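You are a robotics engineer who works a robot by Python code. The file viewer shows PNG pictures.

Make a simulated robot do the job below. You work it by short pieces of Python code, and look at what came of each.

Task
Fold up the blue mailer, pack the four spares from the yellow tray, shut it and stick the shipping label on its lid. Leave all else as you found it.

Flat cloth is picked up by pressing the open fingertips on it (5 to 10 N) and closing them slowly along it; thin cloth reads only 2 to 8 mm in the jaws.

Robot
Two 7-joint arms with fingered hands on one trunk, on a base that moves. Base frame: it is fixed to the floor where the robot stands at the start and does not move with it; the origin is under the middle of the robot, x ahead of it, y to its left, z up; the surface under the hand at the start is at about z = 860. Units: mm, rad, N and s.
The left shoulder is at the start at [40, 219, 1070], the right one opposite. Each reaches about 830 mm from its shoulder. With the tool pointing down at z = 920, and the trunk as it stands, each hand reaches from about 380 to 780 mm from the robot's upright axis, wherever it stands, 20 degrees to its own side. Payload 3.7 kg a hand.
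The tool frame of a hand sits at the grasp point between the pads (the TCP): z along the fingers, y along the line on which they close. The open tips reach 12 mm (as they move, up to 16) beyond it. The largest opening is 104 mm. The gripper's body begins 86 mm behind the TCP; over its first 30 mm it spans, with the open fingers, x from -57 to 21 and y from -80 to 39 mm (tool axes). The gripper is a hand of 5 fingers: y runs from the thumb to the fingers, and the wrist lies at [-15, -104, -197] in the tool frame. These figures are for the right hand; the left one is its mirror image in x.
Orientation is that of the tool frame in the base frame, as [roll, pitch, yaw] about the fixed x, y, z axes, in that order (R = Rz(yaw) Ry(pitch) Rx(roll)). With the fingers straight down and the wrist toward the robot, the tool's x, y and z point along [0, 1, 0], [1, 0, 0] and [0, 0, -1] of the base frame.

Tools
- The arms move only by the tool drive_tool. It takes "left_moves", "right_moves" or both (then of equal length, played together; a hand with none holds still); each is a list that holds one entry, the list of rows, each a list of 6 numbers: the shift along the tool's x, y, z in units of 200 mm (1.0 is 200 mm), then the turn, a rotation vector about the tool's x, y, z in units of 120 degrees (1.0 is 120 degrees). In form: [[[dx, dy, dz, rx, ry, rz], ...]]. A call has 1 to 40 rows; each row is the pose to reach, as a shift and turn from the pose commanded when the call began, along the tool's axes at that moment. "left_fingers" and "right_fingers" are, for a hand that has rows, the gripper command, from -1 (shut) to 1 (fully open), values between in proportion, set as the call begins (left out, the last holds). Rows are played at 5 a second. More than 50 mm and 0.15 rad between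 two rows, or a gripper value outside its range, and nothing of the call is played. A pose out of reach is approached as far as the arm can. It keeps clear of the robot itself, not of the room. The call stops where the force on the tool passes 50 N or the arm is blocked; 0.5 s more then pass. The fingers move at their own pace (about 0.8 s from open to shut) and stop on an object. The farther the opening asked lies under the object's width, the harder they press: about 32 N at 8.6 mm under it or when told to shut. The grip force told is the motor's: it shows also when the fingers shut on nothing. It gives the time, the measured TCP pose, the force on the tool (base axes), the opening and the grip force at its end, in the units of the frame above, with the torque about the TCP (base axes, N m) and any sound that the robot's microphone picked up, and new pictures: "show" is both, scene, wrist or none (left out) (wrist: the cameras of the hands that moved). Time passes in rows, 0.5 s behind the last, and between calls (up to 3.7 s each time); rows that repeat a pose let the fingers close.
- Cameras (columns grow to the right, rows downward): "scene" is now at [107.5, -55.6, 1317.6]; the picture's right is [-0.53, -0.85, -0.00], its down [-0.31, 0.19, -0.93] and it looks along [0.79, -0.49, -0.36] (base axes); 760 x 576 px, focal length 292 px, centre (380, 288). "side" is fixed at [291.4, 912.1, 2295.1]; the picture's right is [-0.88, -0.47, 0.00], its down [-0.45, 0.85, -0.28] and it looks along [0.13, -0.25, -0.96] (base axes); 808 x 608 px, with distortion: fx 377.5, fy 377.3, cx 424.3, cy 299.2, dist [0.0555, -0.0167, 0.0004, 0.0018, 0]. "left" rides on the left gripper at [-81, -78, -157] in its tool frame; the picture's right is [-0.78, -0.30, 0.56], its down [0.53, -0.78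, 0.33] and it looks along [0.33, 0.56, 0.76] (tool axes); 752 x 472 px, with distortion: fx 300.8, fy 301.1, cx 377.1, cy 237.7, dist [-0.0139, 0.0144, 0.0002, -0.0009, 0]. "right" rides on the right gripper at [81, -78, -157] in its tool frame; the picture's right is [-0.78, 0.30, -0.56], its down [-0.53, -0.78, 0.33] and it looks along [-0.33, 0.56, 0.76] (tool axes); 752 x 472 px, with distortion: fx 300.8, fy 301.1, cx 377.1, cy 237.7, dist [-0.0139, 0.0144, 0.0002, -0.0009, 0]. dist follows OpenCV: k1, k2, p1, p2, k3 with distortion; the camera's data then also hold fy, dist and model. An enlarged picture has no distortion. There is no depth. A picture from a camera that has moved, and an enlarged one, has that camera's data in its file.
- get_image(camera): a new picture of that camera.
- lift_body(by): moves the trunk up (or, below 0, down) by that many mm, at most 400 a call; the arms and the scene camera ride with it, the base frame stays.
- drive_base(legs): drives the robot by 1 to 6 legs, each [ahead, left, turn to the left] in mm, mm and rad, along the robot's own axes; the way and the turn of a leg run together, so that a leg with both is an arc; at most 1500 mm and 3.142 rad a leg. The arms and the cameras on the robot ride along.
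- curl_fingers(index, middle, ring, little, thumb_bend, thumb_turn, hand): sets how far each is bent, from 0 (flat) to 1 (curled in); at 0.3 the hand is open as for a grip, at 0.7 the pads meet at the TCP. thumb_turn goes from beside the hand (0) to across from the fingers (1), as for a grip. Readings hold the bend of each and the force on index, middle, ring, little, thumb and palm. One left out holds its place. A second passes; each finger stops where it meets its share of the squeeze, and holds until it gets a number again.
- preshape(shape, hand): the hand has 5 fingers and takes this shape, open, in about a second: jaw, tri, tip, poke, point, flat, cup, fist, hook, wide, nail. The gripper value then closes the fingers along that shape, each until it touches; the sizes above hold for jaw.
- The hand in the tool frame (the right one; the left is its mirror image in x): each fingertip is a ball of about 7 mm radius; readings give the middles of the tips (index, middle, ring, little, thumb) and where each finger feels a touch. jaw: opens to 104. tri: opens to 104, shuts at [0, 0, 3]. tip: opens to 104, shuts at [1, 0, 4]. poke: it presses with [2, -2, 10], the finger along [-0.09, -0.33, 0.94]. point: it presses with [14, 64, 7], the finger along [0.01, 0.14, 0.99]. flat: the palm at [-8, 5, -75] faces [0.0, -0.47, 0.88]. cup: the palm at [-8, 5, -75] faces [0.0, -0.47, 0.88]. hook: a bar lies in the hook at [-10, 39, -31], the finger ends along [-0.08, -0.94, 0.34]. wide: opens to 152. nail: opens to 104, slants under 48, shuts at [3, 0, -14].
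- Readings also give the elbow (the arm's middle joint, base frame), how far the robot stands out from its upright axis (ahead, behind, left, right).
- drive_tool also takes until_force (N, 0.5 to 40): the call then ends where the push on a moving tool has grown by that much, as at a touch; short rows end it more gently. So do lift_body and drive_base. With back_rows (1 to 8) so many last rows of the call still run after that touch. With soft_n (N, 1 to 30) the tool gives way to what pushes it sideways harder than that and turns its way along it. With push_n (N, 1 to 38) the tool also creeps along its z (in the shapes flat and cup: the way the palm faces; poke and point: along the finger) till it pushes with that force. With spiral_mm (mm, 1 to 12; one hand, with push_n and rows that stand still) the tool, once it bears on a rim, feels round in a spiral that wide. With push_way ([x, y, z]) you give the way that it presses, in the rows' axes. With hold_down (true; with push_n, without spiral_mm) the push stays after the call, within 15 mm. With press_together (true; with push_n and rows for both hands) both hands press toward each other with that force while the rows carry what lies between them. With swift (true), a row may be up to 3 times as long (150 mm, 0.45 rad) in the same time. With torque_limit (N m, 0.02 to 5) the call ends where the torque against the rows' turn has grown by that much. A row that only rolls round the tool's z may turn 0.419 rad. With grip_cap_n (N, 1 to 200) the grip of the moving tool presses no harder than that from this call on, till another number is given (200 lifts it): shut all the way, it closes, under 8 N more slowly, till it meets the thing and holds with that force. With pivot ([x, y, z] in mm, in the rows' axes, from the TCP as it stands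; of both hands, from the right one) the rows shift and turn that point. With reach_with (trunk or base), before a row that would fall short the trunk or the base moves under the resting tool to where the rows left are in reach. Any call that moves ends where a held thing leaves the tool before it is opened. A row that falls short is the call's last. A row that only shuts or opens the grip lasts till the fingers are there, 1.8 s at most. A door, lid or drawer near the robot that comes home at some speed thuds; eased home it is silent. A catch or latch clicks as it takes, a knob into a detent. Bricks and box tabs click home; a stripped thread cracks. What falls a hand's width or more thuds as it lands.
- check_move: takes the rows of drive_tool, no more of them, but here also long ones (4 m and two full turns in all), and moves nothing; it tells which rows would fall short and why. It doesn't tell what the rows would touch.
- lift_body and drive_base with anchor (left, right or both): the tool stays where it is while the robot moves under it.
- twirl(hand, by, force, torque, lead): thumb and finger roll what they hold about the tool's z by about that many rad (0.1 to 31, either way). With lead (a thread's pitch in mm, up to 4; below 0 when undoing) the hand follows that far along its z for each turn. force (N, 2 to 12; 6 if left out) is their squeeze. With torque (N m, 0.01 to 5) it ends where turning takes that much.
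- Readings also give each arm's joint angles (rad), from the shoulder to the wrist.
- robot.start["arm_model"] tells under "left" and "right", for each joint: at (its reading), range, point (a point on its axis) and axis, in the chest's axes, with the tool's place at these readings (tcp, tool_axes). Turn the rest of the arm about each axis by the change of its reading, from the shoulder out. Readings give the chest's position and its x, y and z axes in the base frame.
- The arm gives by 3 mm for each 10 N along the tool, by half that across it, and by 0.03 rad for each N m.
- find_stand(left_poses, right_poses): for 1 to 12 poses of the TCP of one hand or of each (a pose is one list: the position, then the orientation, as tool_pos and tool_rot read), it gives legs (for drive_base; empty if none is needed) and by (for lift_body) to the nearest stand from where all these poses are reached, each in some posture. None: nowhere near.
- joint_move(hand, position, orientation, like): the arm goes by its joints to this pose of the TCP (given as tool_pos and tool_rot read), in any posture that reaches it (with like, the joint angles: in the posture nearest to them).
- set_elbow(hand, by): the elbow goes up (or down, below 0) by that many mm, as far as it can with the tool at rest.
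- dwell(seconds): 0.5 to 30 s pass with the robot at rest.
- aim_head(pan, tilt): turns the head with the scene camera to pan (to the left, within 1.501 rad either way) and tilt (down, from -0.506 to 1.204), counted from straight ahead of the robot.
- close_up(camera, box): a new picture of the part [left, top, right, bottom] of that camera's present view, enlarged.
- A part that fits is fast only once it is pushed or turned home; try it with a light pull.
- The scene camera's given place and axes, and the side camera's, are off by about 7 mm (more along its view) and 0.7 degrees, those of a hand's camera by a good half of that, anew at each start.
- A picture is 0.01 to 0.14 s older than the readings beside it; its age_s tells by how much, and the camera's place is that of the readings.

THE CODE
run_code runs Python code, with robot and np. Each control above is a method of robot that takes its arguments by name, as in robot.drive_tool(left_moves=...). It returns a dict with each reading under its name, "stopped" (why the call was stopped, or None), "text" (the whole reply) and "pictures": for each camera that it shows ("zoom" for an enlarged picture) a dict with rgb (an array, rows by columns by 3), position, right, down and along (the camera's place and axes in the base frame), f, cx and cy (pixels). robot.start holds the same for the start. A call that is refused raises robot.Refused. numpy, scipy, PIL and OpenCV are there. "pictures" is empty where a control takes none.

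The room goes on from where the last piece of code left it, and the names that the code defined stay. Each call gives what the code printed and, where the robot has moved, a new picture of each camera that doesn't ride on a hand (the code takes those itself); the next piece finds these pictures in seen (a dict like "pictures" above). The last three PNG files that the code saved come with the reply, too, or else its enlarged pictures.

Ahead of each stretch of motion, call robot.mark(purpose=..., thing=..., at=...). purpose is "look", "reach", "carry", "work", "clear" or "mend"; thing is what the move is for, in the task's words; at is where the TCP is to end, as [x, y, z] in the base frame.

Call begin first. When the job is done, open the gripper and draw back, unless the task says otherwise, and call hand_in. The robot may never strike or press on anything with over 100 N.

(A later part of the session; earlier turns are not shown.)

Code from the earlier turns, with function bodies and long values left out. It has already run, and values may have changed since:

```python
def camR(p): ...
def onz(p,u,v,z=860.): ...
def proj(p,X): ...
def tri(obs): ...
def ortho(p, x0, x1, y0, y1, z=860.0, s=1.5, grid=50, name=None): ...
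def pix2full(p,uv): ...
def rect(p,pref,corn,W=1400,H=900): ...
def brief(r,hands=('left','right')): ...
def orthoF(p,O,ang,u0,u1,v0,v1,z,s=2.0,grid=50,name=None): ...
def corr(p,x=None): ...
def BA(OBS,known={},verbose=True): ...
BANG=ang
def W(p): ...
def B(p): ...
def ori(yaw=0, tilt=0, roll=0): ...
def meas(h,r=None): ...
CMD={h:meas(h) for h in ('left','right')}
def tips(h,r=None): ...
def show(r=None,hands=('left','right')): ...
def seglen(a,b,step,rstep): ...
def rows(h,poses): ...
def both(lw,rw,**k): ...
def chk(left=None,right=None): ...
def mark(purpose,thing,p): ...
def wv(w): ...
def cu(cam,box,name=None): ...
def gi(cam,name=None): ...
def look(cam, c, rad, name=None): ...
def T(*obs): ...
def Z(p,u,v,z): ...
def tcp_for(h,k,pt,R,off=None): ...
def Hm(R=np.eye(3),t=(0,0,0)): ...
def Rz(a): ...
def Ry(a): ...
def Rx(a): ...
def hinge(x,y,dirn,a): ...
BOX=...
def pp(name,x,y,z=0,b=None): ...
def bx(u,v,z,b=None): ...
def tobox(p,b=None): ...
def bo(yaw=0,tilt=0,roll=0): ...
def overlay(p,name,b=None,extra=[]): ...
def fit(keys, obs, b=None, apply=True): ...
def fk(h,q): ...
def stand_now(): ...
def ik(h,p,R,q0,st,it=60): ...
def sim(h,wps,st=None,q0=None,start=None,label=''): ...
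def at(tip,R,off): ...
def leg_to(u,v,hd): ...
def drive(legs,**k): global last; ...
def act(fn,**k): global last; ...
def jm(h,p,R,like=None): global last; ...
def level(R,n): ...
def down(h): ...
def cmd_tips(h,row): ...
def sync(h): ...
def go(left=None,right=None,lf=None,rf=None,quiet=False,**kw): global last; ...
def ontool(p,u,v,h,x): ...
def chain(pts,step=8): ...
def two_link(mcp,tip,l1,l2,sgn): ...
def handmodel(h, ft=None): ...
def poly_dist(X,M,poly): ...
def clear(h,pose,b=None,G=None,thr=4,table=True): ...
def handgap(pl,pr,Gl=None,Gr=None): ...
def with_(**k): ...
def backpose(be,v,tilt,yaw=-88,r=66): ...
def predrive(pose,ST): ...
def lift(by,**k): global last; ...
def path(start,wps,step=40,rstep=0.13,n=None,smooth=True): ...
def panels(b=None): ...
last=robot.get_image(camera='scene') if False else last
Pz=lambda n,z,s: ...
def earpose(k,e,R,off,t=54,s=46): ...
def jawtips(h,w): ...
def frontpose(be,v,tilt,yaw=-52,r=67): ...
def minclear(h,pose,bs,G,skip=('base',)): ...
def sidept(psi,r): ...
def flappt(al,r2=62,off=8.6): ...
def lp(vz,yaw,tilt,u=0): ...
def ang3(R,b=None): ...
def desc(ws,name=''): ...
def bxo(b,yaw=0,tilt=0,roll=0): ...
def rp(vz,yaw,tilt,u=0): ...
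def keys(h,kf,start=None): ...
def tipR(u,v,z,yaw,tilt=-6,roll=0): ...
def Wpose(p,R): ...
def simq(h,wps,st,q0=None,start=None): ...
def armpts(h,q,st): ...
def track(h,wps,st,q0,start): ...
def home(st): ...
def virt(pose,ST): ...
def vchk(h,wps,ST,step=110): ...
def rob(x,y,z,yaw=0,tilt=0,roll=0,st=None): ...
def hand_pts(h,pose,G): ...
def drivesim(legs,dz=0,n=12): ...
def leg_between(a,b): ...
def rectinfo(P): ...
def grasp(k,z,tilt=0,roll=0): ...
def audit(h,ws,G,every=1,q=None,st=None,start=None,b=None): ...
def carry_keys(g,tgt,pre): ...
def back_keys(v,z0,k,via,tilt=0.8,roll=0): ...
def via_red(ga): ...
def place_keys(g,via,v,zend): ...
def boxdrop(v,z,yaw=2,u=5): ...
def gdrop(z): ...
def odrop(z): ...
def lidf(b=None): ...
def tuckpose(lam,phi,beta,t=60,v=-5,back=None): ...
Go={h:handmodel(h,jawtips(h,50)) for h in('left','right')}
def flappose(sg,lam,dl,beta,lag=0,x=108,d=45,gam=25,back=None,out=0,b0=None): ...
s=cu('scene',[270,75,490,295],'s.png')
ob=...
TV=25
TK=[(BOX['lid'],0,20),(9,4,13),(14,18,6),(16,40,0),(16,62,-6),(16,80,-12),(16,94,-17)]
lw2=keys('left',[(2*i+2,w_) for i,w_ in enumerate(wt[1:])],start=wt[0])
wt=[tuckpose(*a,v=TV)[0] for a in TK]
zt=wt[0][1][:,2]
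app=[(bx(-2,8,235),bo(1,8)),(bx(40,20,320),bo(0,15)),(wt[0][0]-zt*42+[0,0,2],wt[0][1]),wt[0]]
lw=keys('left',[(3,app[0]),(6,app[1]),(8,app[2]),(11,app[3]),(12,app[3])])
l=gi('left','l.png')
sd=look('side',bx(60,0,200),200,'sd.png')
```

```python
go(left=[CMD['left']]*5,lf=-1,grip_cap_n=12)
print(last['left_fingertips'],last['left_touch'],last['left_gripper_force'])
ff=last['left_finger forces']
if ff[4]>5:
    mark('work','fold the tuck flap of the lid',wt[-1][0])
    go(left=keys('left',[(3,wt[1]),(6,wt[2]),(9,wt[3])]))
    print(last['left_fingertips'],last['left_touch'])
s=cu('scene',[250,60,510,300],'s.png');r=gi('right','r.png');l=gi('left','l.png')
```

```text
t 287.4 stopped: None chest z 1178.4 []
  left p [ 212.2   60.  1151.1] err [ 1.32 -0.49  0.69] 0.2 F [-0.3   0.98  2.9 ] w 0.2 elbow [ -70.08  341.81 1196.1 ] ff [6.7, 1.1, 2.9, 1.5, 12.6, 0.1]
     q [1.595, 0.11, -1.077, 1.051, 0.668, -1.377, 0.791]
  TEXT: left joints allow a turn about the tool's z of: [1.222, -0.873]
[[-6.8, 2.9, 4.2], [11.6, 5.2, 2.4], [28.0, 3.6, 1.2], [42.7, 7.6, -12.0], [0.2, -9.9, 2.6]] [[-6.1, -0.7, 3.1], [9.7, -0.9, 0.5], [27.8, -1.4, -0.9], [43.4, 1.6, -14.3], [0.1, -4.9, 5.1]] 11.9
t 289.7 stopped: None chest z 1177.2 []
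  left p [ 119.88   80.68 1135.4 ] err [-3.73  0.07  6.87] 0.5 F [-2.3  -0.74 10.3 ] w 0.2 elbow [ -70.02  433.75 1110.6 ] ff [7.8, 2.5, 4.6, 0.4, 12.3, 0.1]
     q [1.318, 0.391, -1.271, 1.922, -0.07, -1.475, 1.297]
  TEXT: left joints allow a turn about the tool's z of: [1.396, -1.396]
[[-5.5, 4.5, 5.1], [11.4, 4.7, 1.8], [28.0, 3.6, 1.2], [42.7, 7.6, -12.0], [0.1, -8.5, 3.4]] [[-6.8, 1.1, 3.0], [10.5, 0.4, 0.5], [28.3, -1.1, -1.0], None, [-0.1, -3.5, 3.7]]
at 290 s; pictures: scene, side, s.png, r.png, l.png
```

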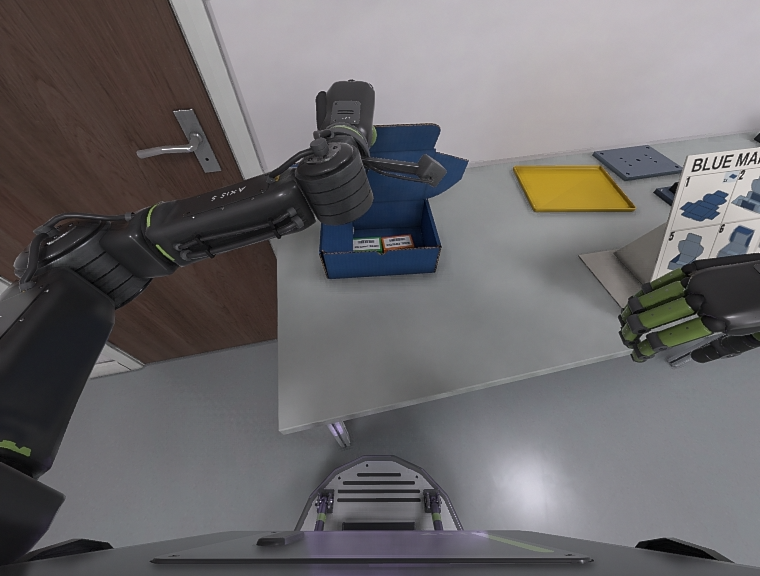

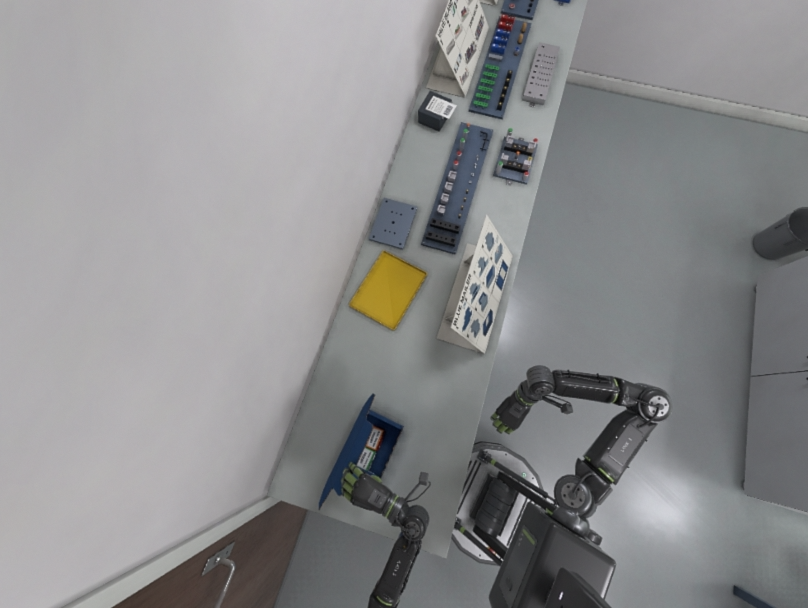

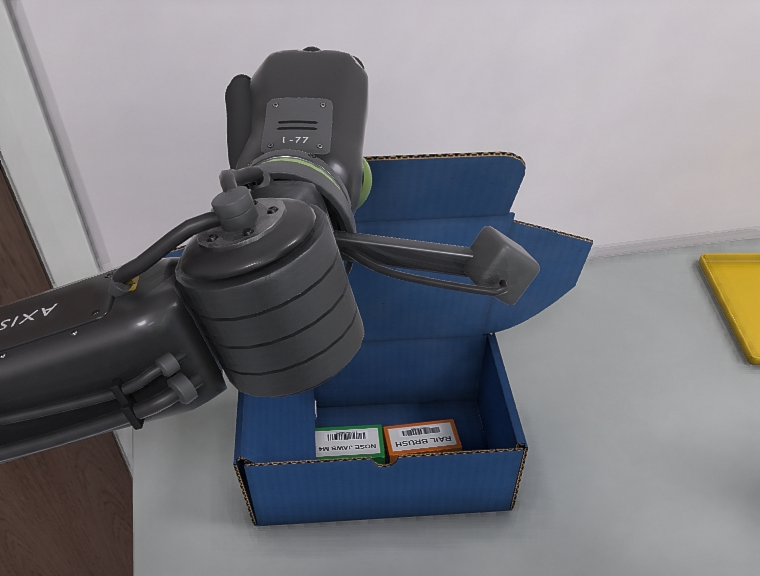

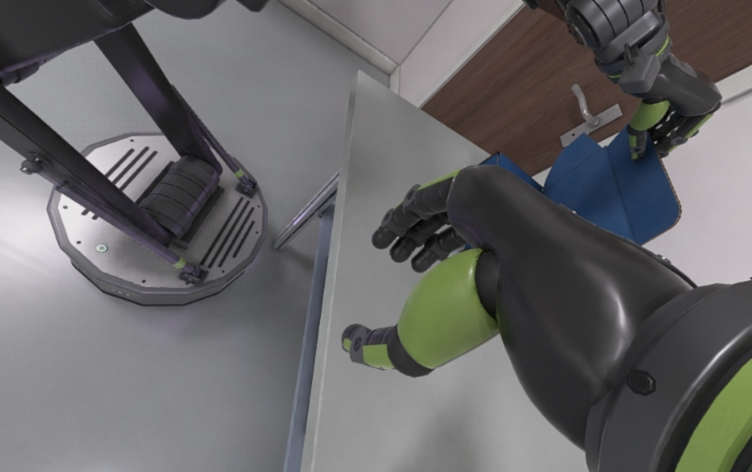

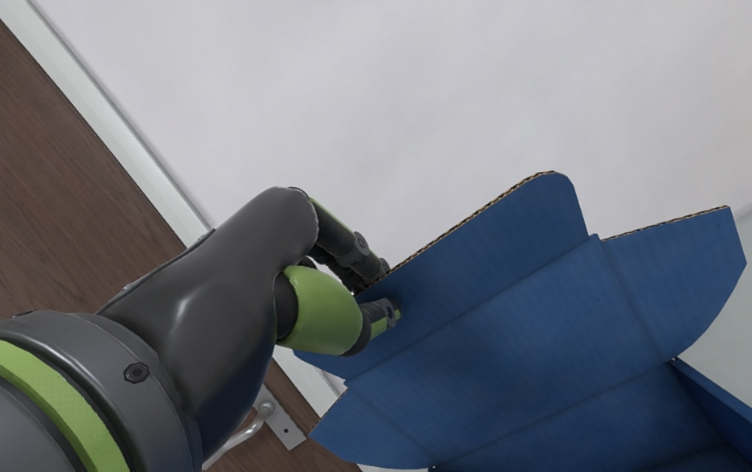

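```python
sd=look('side',bx(30,0,100),220,'sd.png')
```

```text
at 290 s; pictures: sd.png
```

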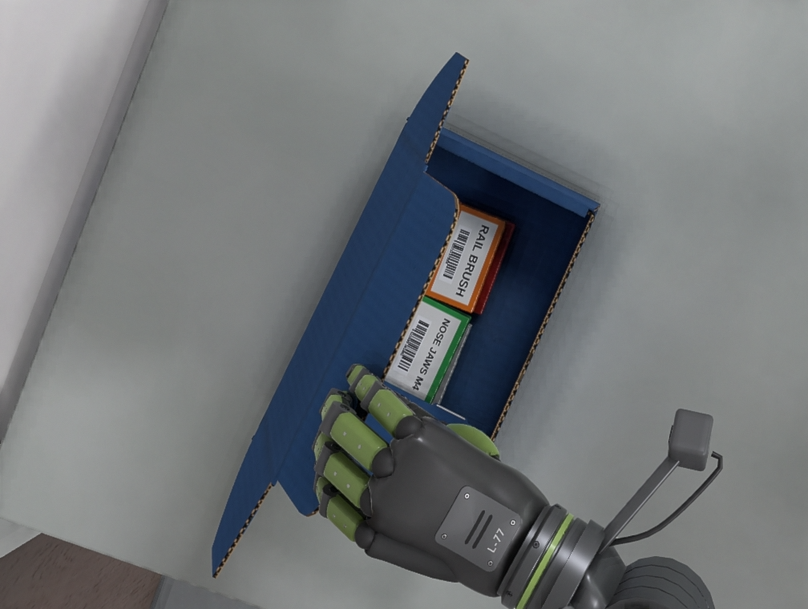

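```python
s1=cu('scene',[312,185,392,265],'s1.png');s2=cu('scene',[380,180,460,260],'s2.png');sd2=look('side',bx(10,50,40),90,'sd2.png')
```

```text
at 290 s; pictures: s1.png, s2.png, sd2.png
```

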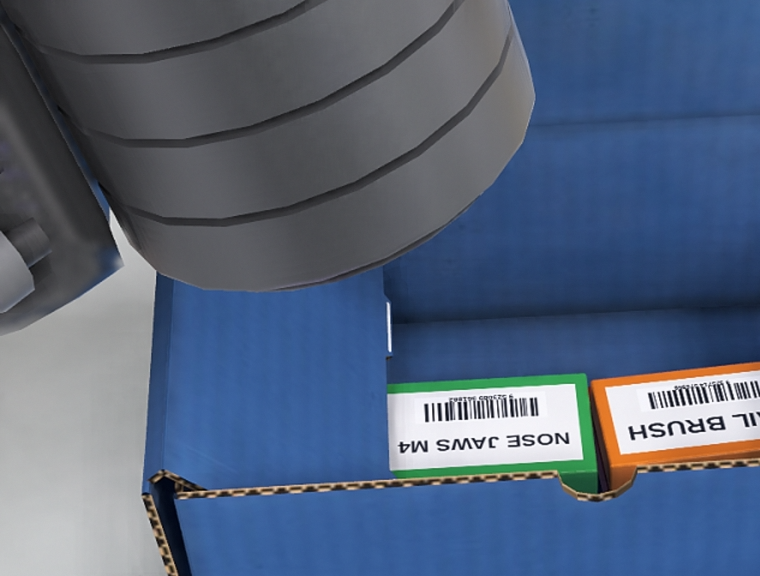

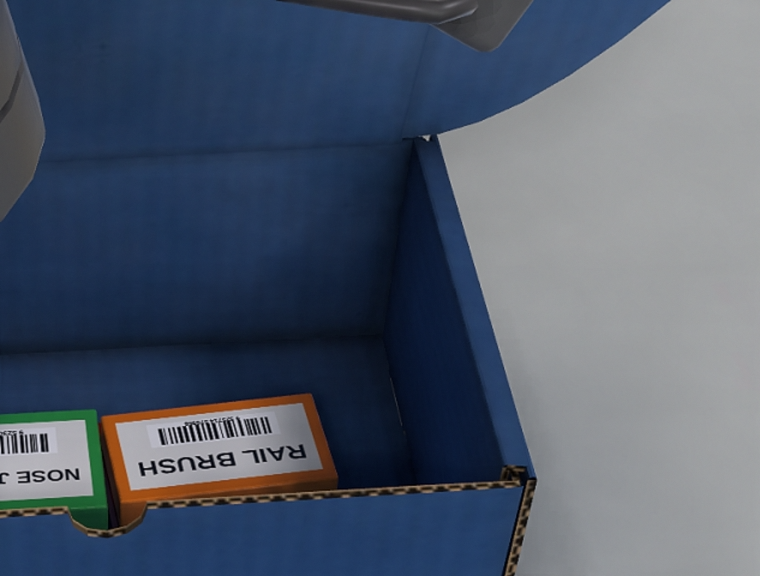

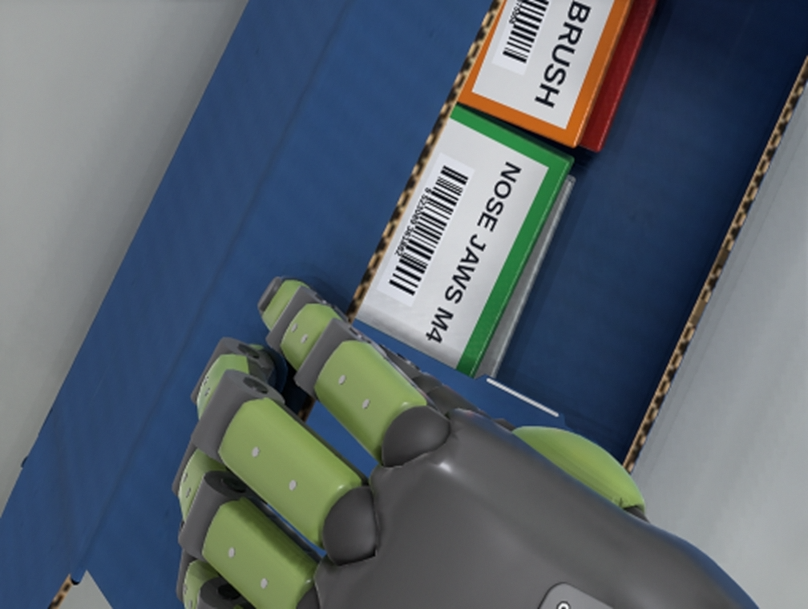

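```python
BOX.update(u=112,v=50,th=-9,lid=16,tuck=28,back=84,sL=88,r1L=55,r2L=85)
ob=[(s,243,463,'front',79,-115.5),(s,522,450,'front',79,115.5),(s,513,213,'lid',150.5,-107.4),(s,592,243,'dR',71,118),(s,574,287,'dR',71,66),(s,484,335,'lid',0,-107.4),(s,255,525,'sL',0,77.5,-1.4),(s,511,510,'sR',0,-77.5,-1.4),
(sd,594,213,'front',79,115.5),(sd,425,169,'lid',150.5,-107.4),(sd,276,481,'lid',150.5,107.4),(sd,466,60,'dR',71,118),(sd,214,576,'dL',71,-118),
(l,597,234,'lid',150.5,-107.4),(l,344,384,'lid',150.5,107.4),(l,727,206,'dR',71,118),(l,747,261,'dR',71,66),(l,308,436,'dL',71,-118),(l,545,172,'tuck',75,-82),(sd,457,215,'tuck',75,-82),(s,497,154,'tuck',75,-82),
(s1,389,301,'r2L',80.3,-52,-1.4),(s1,390,352,'r2L',80.3,-28,-1.4),(sd2,488,380,'r2L',80.3,28,-1.4),(sd2,558,414,'r2L',80.3,52,-1.4),(s1,146,493,'sL',81.5,77.5),(s1,166,476,'r1L',6.5,74)]
print(tobox(pp('r2L',80,52)))
fit(['u','v','th','front','back','lid','tuck','dL','dR','sL','r1L','r2L'],ob)
overlay(s,'o1.png');overlay(sd,'o2.png');overlay(s1,'o3.png')
print(tobox(pp('r2L',78,0)),tobox(pp('r2L',0,0)),tobox(pp('r1L',0,0)),'pinch',tobox(meas('left')[0]),tobox(pp('tuck',60,25)))
print([tobox(Z(sd2,*c,886)).round(0) for c in[(572,156),(470,373),(455,105)]])
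```

```text
[-52.    62.12  24.51]
{'u': 117.1, 'v': 56.2, 'th': -8.1, 'front': 89.2, 'back': 88.1, 'lid': 20.3, 'tuck': 15.2, 'dL': -1.1, 'dR': 0.3, 'sL': 85.1, 'r1L': 65.2, 'r2L': 72.0} res mm [ 2.93  1.43  1.86  0.82  1.48  1.19  1.    2.76  1.02  4.09  1.48  1.79  2.02  0.53  1.67  0.64  1.15  1.93  8.39 10.76  4.03  0.33  0.24  1.15
  0.19  0.43  0.49]
[-0.   61.64 30.58] [  0.   119.38  83.02] [  0.   125.02  79.8 ] pinch [ -0.69  24.66 272.6 ] [ -0.51  25.   271.33]
[array([-23.,  -6.,  23.]), array([-23.,  61.,  23.]), array([15., -4., 23.])]
at 290 s; pictures: o1.png, o2.png, o3.png
```

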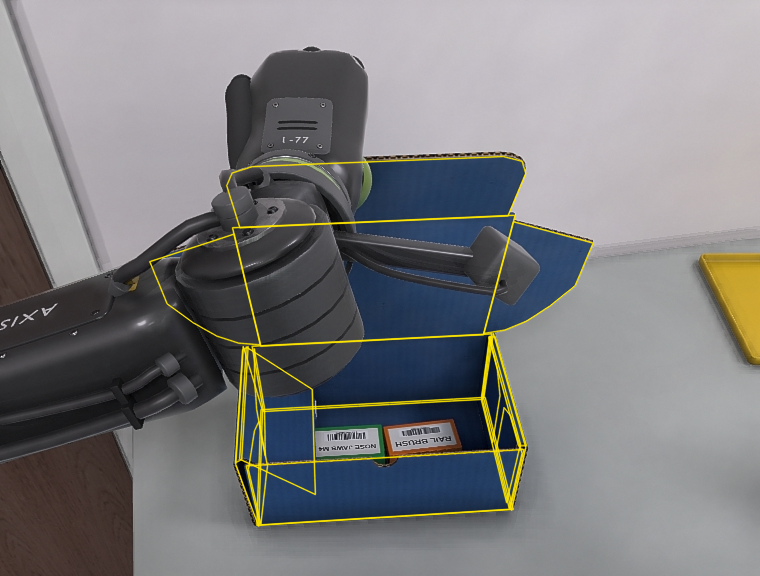

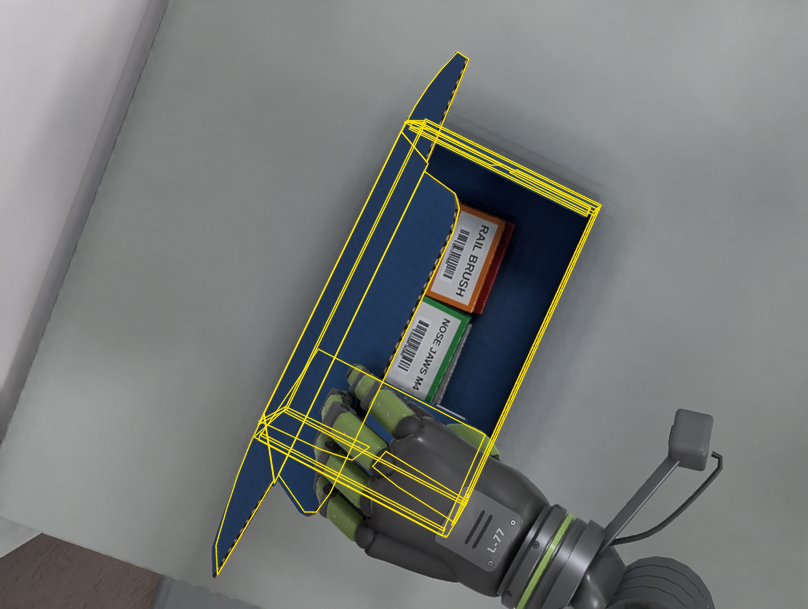

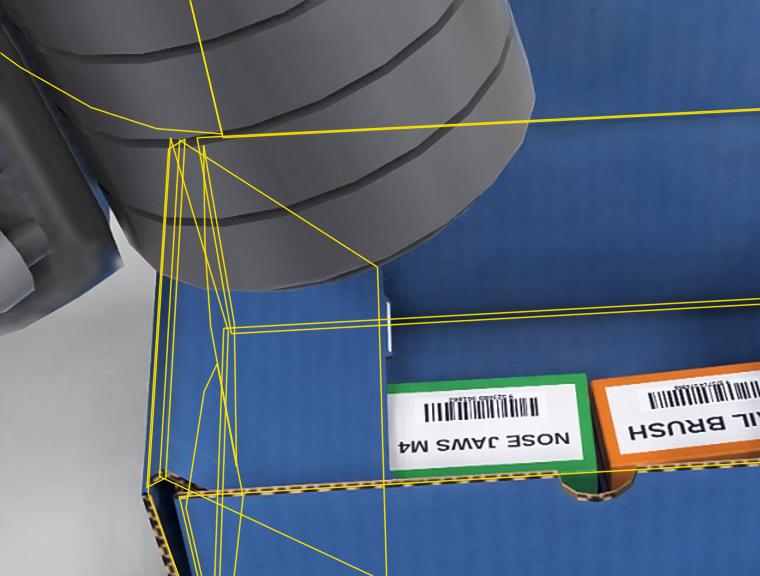

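```python
def wrench(h):
    Rb_=(Rz(np.degrees(BANG))[:3,:3]@Rz(BOX['th'])[:3,:3]).T
    F=np.array(last.get(h+'_mean force') or last[h+'_contact_force']);return Rb_@F,Rb_@np.array(last[h+'_ft_torque'])
def moments(h):
    F,Tq=wrench(h);P=tobox(meas(h)[0]);out={}
    for nm,Q in[('tuck',pp('tuck',0,0)),('lid',pp('lid',0,0)),('back',pp('back',0,0))]:
        out[nm]=round(float((Tq+np.cross((P-tobox(Q))/1000,F))[1]),3)
    return F.round(1),Tq.round(2),out
print(moments('left'),wrench('right'))
print(last['text'])
```

```text
(array([-2.2, -1.1, 10.3]), array([ 0.1 ,  0.05, -0.06]), {'tuck': 0.286, 'lid': 0.465, 'back': 0.263}) (array([ 0.46, -0.63, -0.3 ]), array([0.02, 0.01, 0.03]))
clock: 289.7
left_tool_pos: [402.5, 1154.2, 1135.4]
left_tool_rot: [2.274, -0.003, 1.541]
left_contact_force: [-2.1, -1.2, 10.3]
left_ft_torque: [0.1, 0.06, -0.06]
left_gripper_width: 0.2
left_gripper_force: 12.1
left_shape: jaw
left_bend: [0.7, 0.71, 0.71, 0.7, 0.7, 1.0]
left_finger forces: [7.8, 2.5, 4.6, 0.4, 12.3, 0.1]
left_fingertips: [[-5.5, 4.5, 5.1], [11.4, 4.7, 1.8], [28.0, 3.6, 1.2], [42.7, 7.6, -12.0], [0.1, -8.5, 3.4]]
left_touch: [[-6.8, 1.1, 3.0], [10.5, 0.4, 0.5], [28.3, -1.1, -1.0], -, [-0.1, -3.5, 3.7]]
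left_joint angles: [1.318, 0.391, -1.271, 1.922, -0.07, -1.475, 1.297]
left_elbow: [144.2, 1460.8, 1110.6]
right_tool_pos: [53.4, 807.5, 1056.4]
right_tool_rot: [-3.142, 0.001, 3.044]
right_contact_force: [0.5, -0.6, -0.3]
right_ft_torque: [0.02, 0.01, 0.03]
right_gripper_width: 52.0
right_gripper_force: 0.1
right_shape: jaw
right_bend: [0.5, 0.5, 0.5, 0.5, 0.5, 1.0]
right_finger forces: [0.0, 0.1, 0.0, 0.0, 0.0, 0.1]
right_fingertips: [[5.7, 32.5, 3.6], [-10.5, 33.0, 3.8], [-26.4, 33.7, -0.1], [-42.3, 34.8, -11.9], [-0.3, -34.0, 3.0]]
right_joint angles: [1.054, 1.857, -0.874, 2.194, 2.379, -1.349, -1.133]
right_elbow: [-220.2, 611.2, 1226.8]
left joints allow a turn about the tool's z of: [1.396, -1.396]
trunk travel left (down, up): [-417.0, 55.0]
robot x, y, heading: [-192.6, 1140.0, -0.009]
stands out: [616.0, 334.0, 386.0, 598.0]
chest position: [-195.2, 1137.4, 1177.2]
chest axes: [[0.9999, -0.0108, 0.0004], [0.0108, 0.9999, 0.0018], [-0.0004, -0.0018, 1.0]]
head pan, tilt: [0.0, 0.922]
at 290 s; pictures: none, as the robot has not moved
```

```python
BOX.update(back=88.5,lid=19.5,tuck=18,dL=1,dR=1)
print(tobox(CMD['left'][0]),tobox(pp('tuck',60,25)),ang3(CMD['left'][1]))
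def tp(lam,phi,tilt,yaw=0):
    return (pp('tuck',60,25,0,with_(lid=lam,tuck=phi)),bo(yaw,tilt))
w1_=[tp(20.5,42,60,-3),tp(21.5,56,68,-2),tp(22,68,75,-1)]
print([tobox(w_[0]).round(0) for w_ in w1_])
mark('work','fold the tuck flap of the lid',tp(23,92,88)[0])
go(left=keys('left',[(3,w1_[0]),(6,w1_[1]),(9,w1_[2]),(11,w1_[2])]),until_force=9)
print(last['left_touch'])
s=cu('scene',[250,60,510,300],'s.png');sd=look('side',bx(30,0,100),220,'sd.png');l=gi('left','l.png')
BOX.update(lid=22,tuck=64);print(moments('left'))
```

```text
[  3.02  25.12 265.73] [ -2.18  25.   270.25] [ -5.07 -49.48  -0.02]
[array([-22.,  25., 250.]), array([-30.,  25., 235.]), array([-33.,  25., 221.])]
t 292.7 stopped: None chest z 1177.5 []
  left p [  87.13   85.3  1084.5 ] err [-1.13 -0.39  0.62] 0.6 F [-0.61  0.03  1.4 ] w 0.2 elbow [ -94.15  431.25 1052.4 ] ff [6.8, 1.8, 2.9, 1.9, 12.0, 0.0]
     q [1.141, 0.37, -1.576, 1.892, -0.81, -1.59, 1.585]
  TEXT: left joints allow a turn about the tool's z of: [2.443, -1.92]
[[-6.4, 0.1, 3.1], [10.6, -1.2, 1.1], [27.3, -1.2, -1.9], [42.4, 1.6, -13.4], [1.2, -4.3, 3.9]]
(array([-2. , -0.2,  2.6]), array([ 0.16,  0.1 , -0.03]), {'tuck': 0.252, 'lid': 0.109, 'back': -0.055})
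at 293 s; pictures: scene, side, s.png, sd.png, l.png
```

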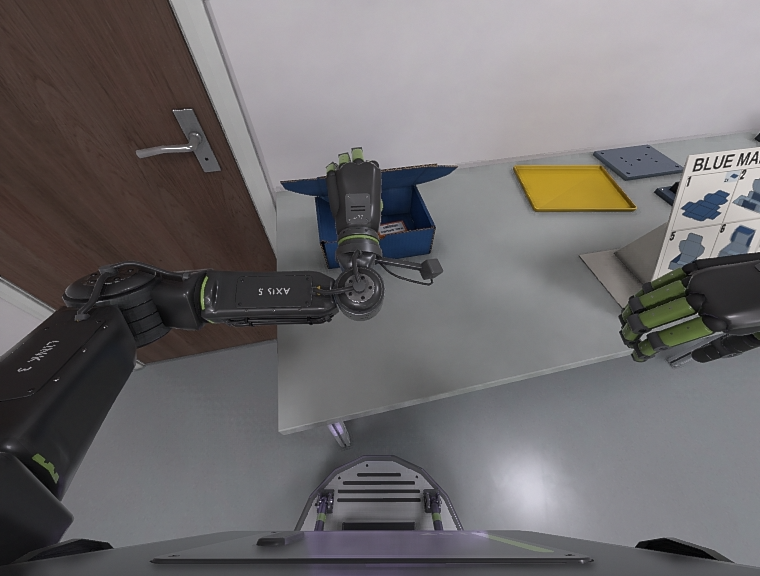

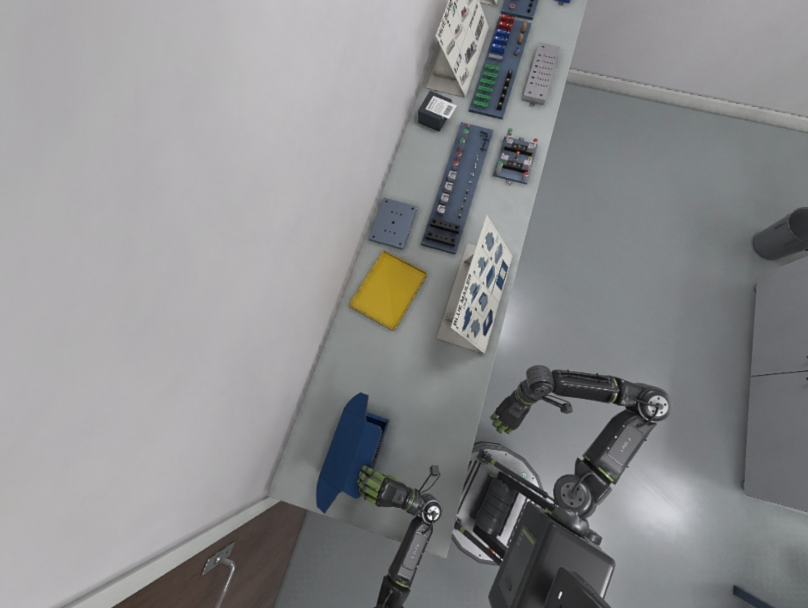

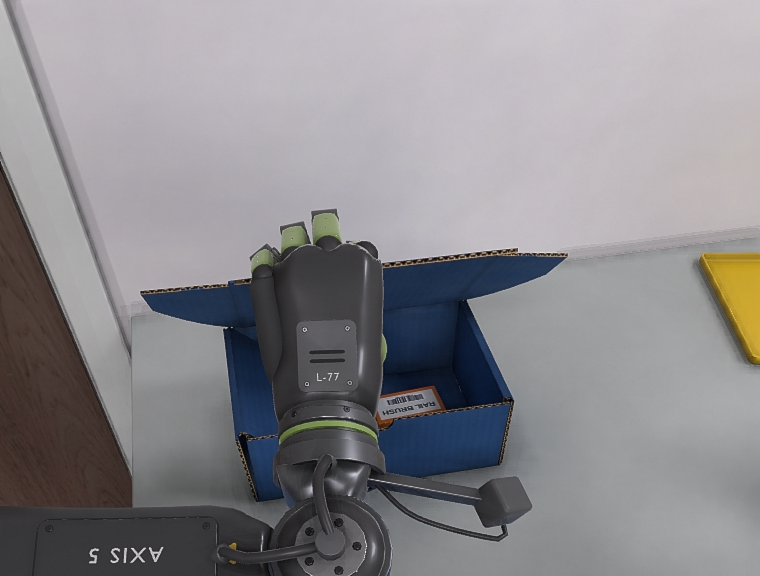

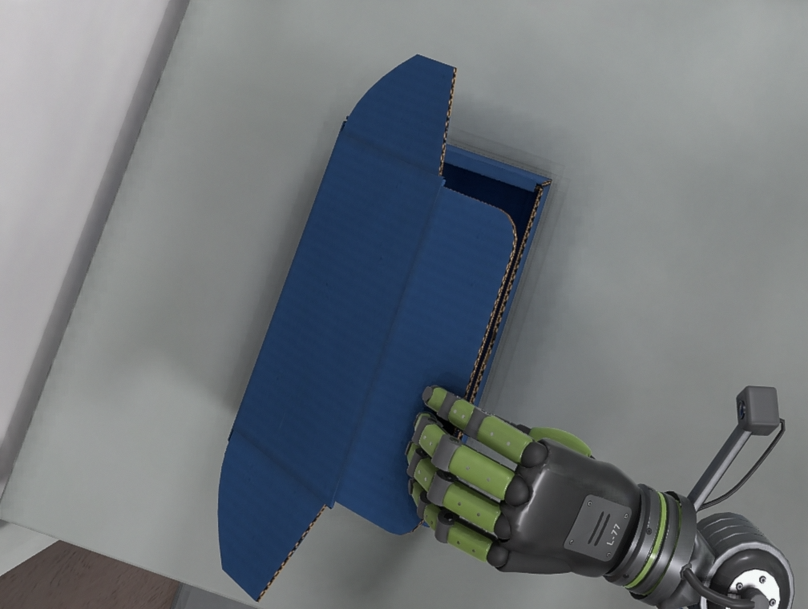

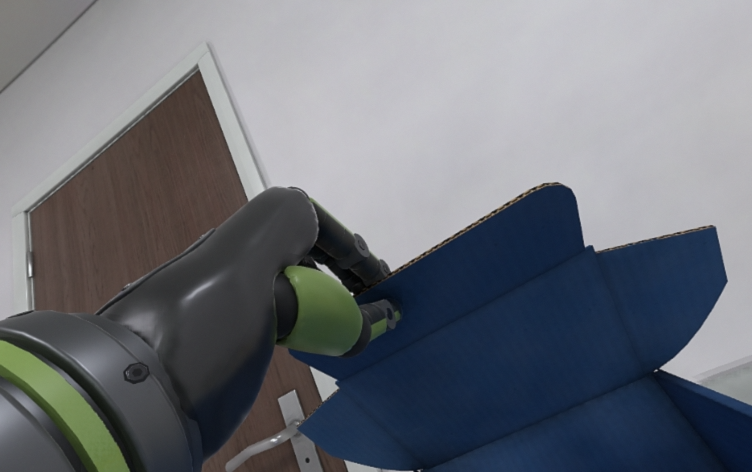

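```python
BOX.update(u=160,v=58,th=-3,lid=40,tuck=28,back=88)
ob=[(s,246,437,'front',79,-115.5),(s,510,403,'front',79,115.5),(s,517,250,'lid',150.5,-107.4),(s,229,283,'lid',150.5,107.4),(s,567,256,'dR',71,118),(s,141,293,'dL',71,-118),(s,257,500,'sL',0,77.5,-1.4),(s,500,463,'sR',0,-77.5,-1.4),
(sd,547,184,'front',79,115.5),(sd,444,178,'lid',150.5,-107.4),(sd,332,506,'lid',150.5,107.4),(sd,455,68,'dR',71,118),(sd,417,55,'dR',71,66),(sd,260,599,'dL',71,-118),(sd,222,566,'dL',71,-66),
(l,592,247,'lid',150.5,-107.4),(l,336,382,'lid',150.5,107.4),(l,714,227,'dR',71,118),(l,728,280,'dR',71,66),(l,298,425,'dL',71,-118),(l,548,184,'tuck',75,-82),(sd,515,236,'tuck',75,-82)]
fit(['u','v','th','front','back','lid','tuck','dL','dR'],ob)
overlay(s,'o1.png');overlay(sd,'o2.png')
print('pinch',tobox(meas('left')[0]),tobox(pp('tuck',60,25)),ang3(meas('left')[1]),moments('left'),last['left_contact_force'],last['left_mean force'])
```

```text
{'u': 163.2, 'v': 58.4, 'th': -0.7, 'front': 86.5, 'back': 91.5, 'lid': 40.2, 'tuck': 18.1, 'dL': -8.9, 'dR': -0.4} res mm [ 4.81  1.57 12.54  1.6   2.09  1.62  1.16  2.81  3.5   1.65  1.54  1.71  2.15  1.08  2.66  1.78  2.11  0.96  0.84  2.    5.45  6.95]
pinch [-76.39  25.9  221.7 ] [-76.64  25.   221.07] [ -9.79 -74.75   1.09] (array([-2. ,  0. ,  2.6]), array([ 0.17,  0.08, -0.03]), {'tuck': 0.151, 'lid': 0.185, 'back': 0.032}) [-0.6, -0.1, 1.4] [-1.96, -0.36, 2.58]
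at 293 s; pictures: o1.png, o2.png
```

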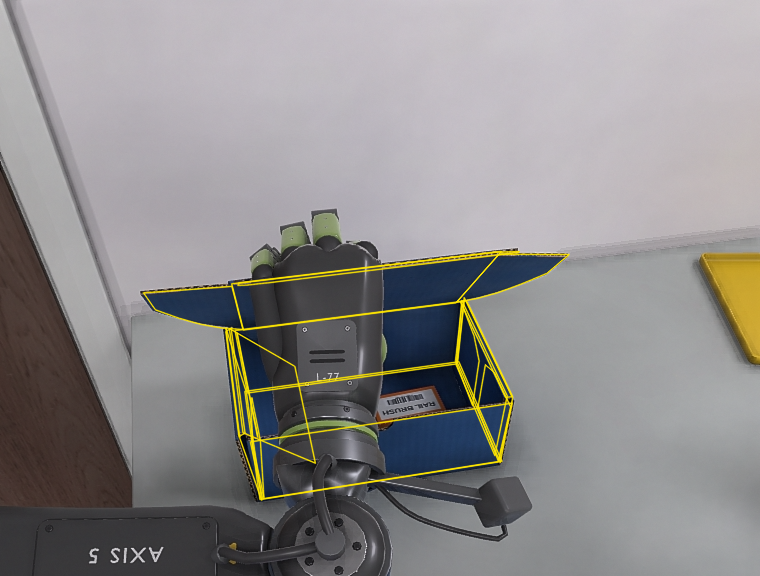

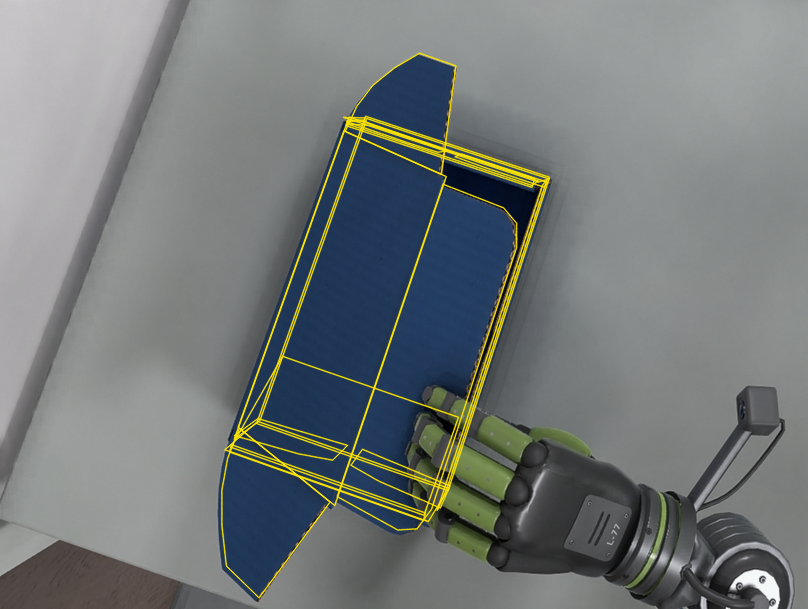

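```python
BOX.update(front=87)
def tq(back,lam,phi,tilt,yaw,t=60,v=25.5):
    return (pp('tuck',t,v,0,with_(back=back,lid=lam,tuck=phi)),bo(yaw,tilt))
wr_=[tq(91,31,16,60,-8),tq(90,20,14,44,-5),tq(88,10,11,28,-3),tq(87,5,8,18,-2)]
print([tobox(w_[0]).round(0) for w_ in wr_])
lw=keys('left',[(3,wr_[0]),(6,wr_[1]),(9,wr_[2]),(11,wr_[3]),(13,wr_[3])])
chk(lw)
mark('mend','lid of the mailer: raise it upright again',wr_[-1][0])
go(left=lw)
s=cu('scene',[250,60,510,300],'s.png');sd=look('side',bx(30,0,100),220,'sd.png');l=gi('left','l.png')
BOX.update(back=87,lid=5,tuck=8);print(moments('left'))
```

```text
[array([-48.,  26., 246.]), array([ -8.,  26., 270.]), array([ 40.,  26., 284.]), array([ 66.,  26., 288.])]
every row is in reach
left fingertips at the last pose, as now bent (base frame): [[516.0, 1175.0, 1148.0], [513.0, 1191.0, 1150.0], [509.0, 1207.0, 1152.0], [503.0, 1223.0, 1164.0], [502.0, 1178.0, 1145.0]]
t 295.7 stopped: None chest z 1177.2 []
  left p [ 228.62   83.22 1151.  ] err [-1.44  0.24  0.66] 0.2 F [-0.36 -0.23  0.3 ] w 0.2 elbow [ -67.31  337.96 1181.7 ] ff [6.4, 1.3, 1.2, 1.3, 10.8, 0.0]
     q [1.552, 0.091, -1.019, 1.054, 0.461, -1.461, 0.899]
  TEXT: left joints allow a turn about the tool's z of: [1.396, -0.698]
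(array([-0.2, -0.2,  0.3]), array([-0.05,  0.01, -0.1 ]), {'tuck': -0.0, 'lid': -0.033, 'back': -0.052})
at 296 s; pictures: scene, side, s.png, sd.png, l.png
```

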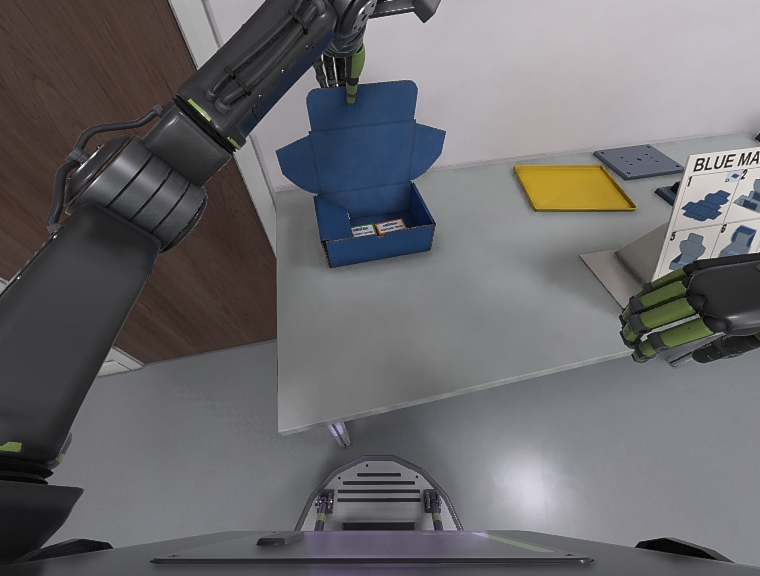

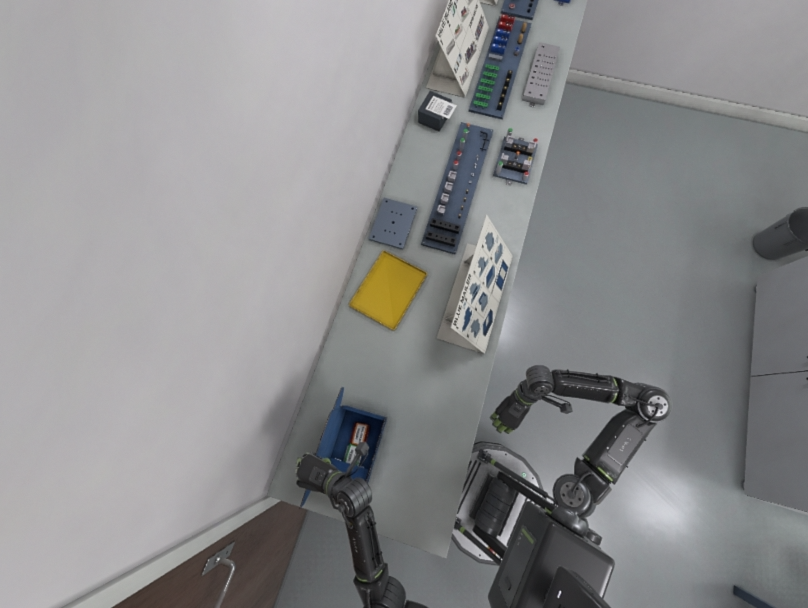

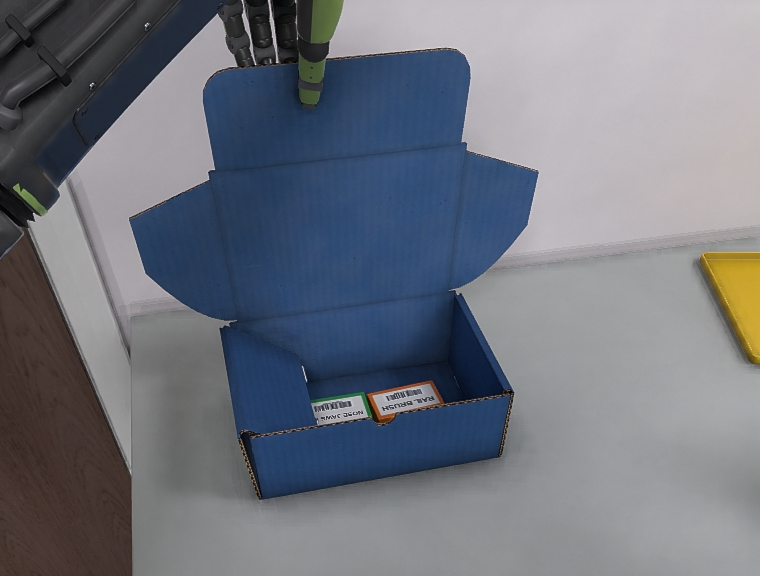

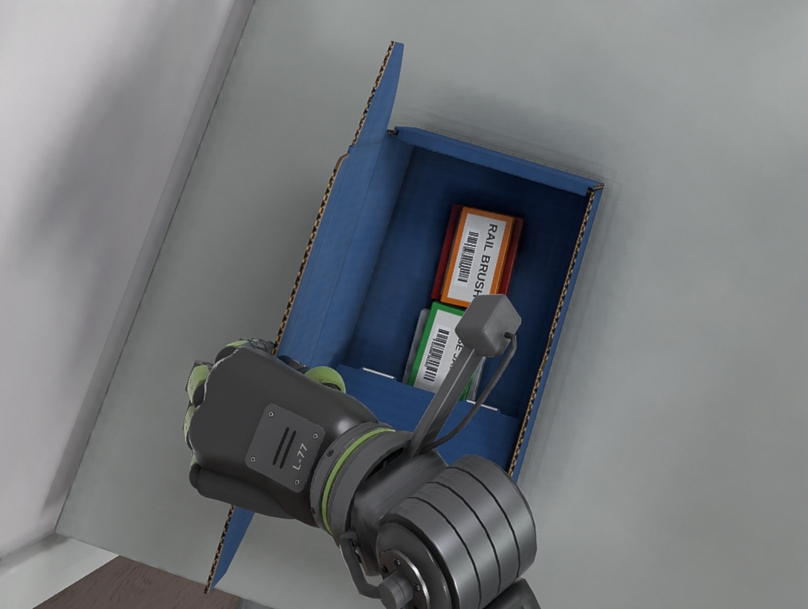

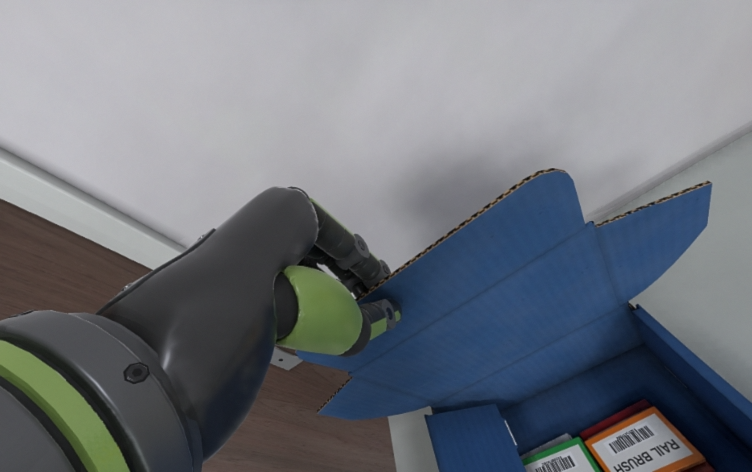

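```python
ob=[(s,250,436,'front',79,-115.5),(s,511,394,'front',79,115.5),(s,466,143,'lid',150.5,-107.4),(s,210,171,'lid',150.5,107.4),(s,538,172,'dR',71,118),(s,528,222,'dR',71,66),(s,130,217,'dL',71,-118),(s,145,272,'dL',71,-66),(s,260,499,'sL',0,77.5,-1.4),(s,500,457,'sR',0,-77.5,-1.4),(s,451,290,'lid',0,-107.4),(s,236,320,'lid',0,107.4),
(sd,600,189,'front',79,115.5),(sd,393,42,'dR',71,118),(sd,207,592,'dL',71,-118),(sd,396,127,'sR',81.5,77.5,-1.4),
(l,591,221,'lid',150.5,-107.4),(l,710,183,'dR',71,118),(l,708,226,'dR',71,66),(l,318,412,'dL',71,-118),(l,630,303,'lid',0,-107.4),(l,547,171,'tuck',75,-82),(s,444,50,'tuck',75,-82),
(s,303,366,'r2L',80.3,-52,-1.4),(s,306,383,'r2L',80.3,-28,-1.4),(sd,363,369,'r2L',80.3,-52,-1.4),(sd,394,377,'r2L',80.3,-28,-1.4),(sd,467,401,'r2L',80.3,28,-1.4),(sd,498,409,'r2L',80.3,52,-1.4),(s,239,434,'sL',81.5,77.5),(s,221,328,'sL',81.5,-77.5),(l,426,416,'sL',81.5,-77.5)]
fit(['u','v','th','front','back','lid','tuck','dL','dR','sL','r1L','r2L'],ob)
overlay(s,'o1.png');overlay(l,'o2.png')
print(tobox(pp('r2L',78,0)),tobox(pp('r2L',0,0)),tobox(pp('r1L',0,0)))
print('green',[tobox(Z(sd,*c,886)).round(0) for c in[(433,304),(408,384)]],'white',[tobox(Z(sd,*c,874.5)).round(0) for c in[(421,309),(402,381)]],'orange',[tobox(Z(sd,*c,886)).round(0) for c in[(463,207),(517,218),(441,301)]])
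```

```text
{'u': 167.3, 'v': 58.3, 'th': 0.6, 'front': 87.7, 'back': 84.0, 'lid': 10.7, 'tuck': 7.2, 'dL': -0.4, 'dR': 0.1, 'sL': 83.9, 'r1L': 69.8, 'r2L': 60.4} res mm [2.36 1.71 1.11 0.14 1.15 2.09 1.63 2.47 0.44 2.13 2.82 3.6  3.61 1.26 1.6  1.41 1.15 1.01 0.86 1.41 6.97 8.33 4.41 1.07 0.92 0.94 0.4  1.16 1.25
 2.66 0.59 1.72]
[ 0.   56.26 38.8 ] [  0.   120.86  82.52] [  0.   126.68  79.64]
green [array([20., -1., 23.]), array([19., 58., 23.])] white [array([29.,  7., 12.]), array([26., 59., 12.])] orange [array([ 20., -73.,  23.]), array([-22., -77.,  23.]), array([14., -4., 23.])]
at 296 s; pictures: o1.png, o2.png
```

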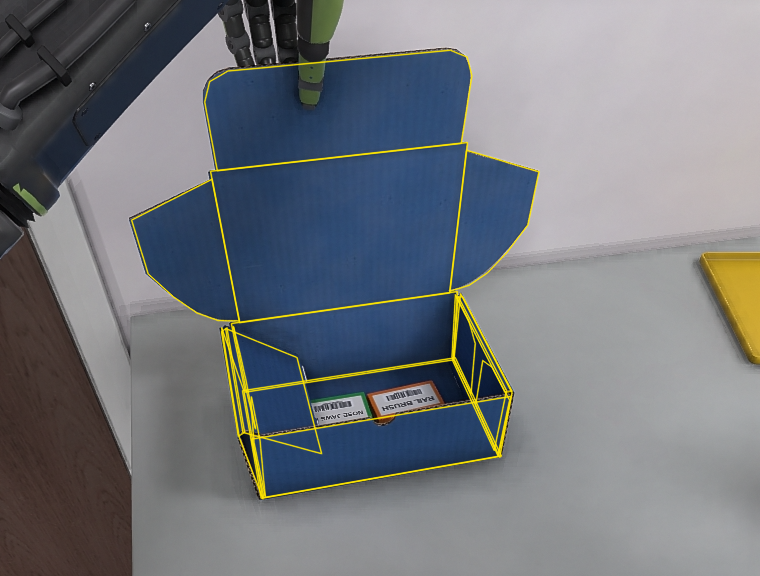

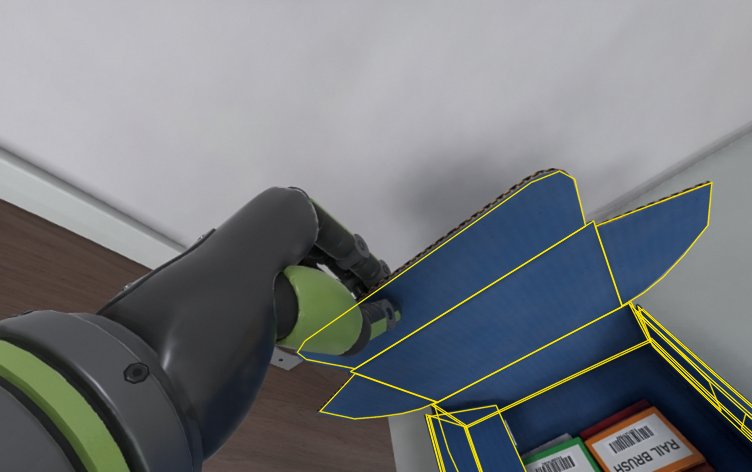

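```python
G62=handmodel('left',jawtips('left',62))
pc,Rc=CMD['left'];print(tobox(pc))
kf=[(1,(pc,Rc)),(3,(pc-Rc[:,2]*42,Rc)),(6,(bx(-8,55,322),bo(-18,12))),(10,(bx(-35,92,235),bo(-48,6))),(15,(bx(-18,106,125),bo(-84,0))),(17,(bx(-12,107,92),bo(-90,0))),(19,(bx(-12,107,68),bo(-90,0)))]
lw=keys('left',kf)
audit('left',lw,G62,every=2);chk(lw)
```

```text
[ 63.    24.02 287.54]
 1 [ 230.   83. 1150.] hand-box 28 tuck arm-box 93 hand-card 423 arm-card 481  m 0.47/2 e0 elbow [ -69.  333. 1184.]
 3 [ 217.   84. 1190.] hand-box 37 tuck arm-box 132 hand-card 436 arm-card 491  m 0.46/2 e0 elbow [ -71.  330. 1206.]
 5 [ 176.  101. 1188.] hand-box 22 tuck arm-box 154 hand-card 462 arm-card 515  m 0.40/6 e0 elbow [ -64.  369. 1190.]
 7 [ 149.  123. 1173.] hand-box 25 tuck arm-box 158 hand-card 502 arm-card 549  m 0.40/6 e0 elbow [ -63.  407. 1170.]
 9 [ 134.  143. 1123.] hand-box 24 tuck arm-box 133 hand-card 537 arm-card 572  m 0.50/6 e0 elbow [ -70.  445. 1132.]
11 [ 133.  154. 1075.] hand-box 29 tuck arm-box 101 hand-card 535 arm-card 586  m 0.58/6 e0 elbow [ -77.  458. 1109.]
13 [ 140.  161. 1029.] hand-box 32 tuck arm-box 67 hand-card 539 arm-card 595  m 0.59/6 e0 elbow [ -77.  450. 1099.]
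15 [148. 164. 988.] hand-box 32 lid arm-box 44 hand-card 546 arm-card 600  m 0.56/6 e0 elbow [ -76.  432. 1095.]
17 [154. 165. 955.] hand-box 13 r1L arm-box 25 hand-card 553 arm-card 604  m 0.57/6 e0 elbow [ -76.  419. 1089.]
19 [154. 165. 931.] hand-box 5 r2L arm-box 16 hand-card 558 arm-card 605  m 0.60/6 e0 elbow [ -80.  419. 1078.]
every row is in reach
left fingertips at the last pose, as now bent (base frame): [[414.0, 1239.0, 927.0], [430.0, 1241.0, 929.0], [445.0, 1246.0, 931.0], [461.0, 1249.0, 943.0], [416.0, 1253.0, 928.0]]
at 296 s; pictures: scene, side
```

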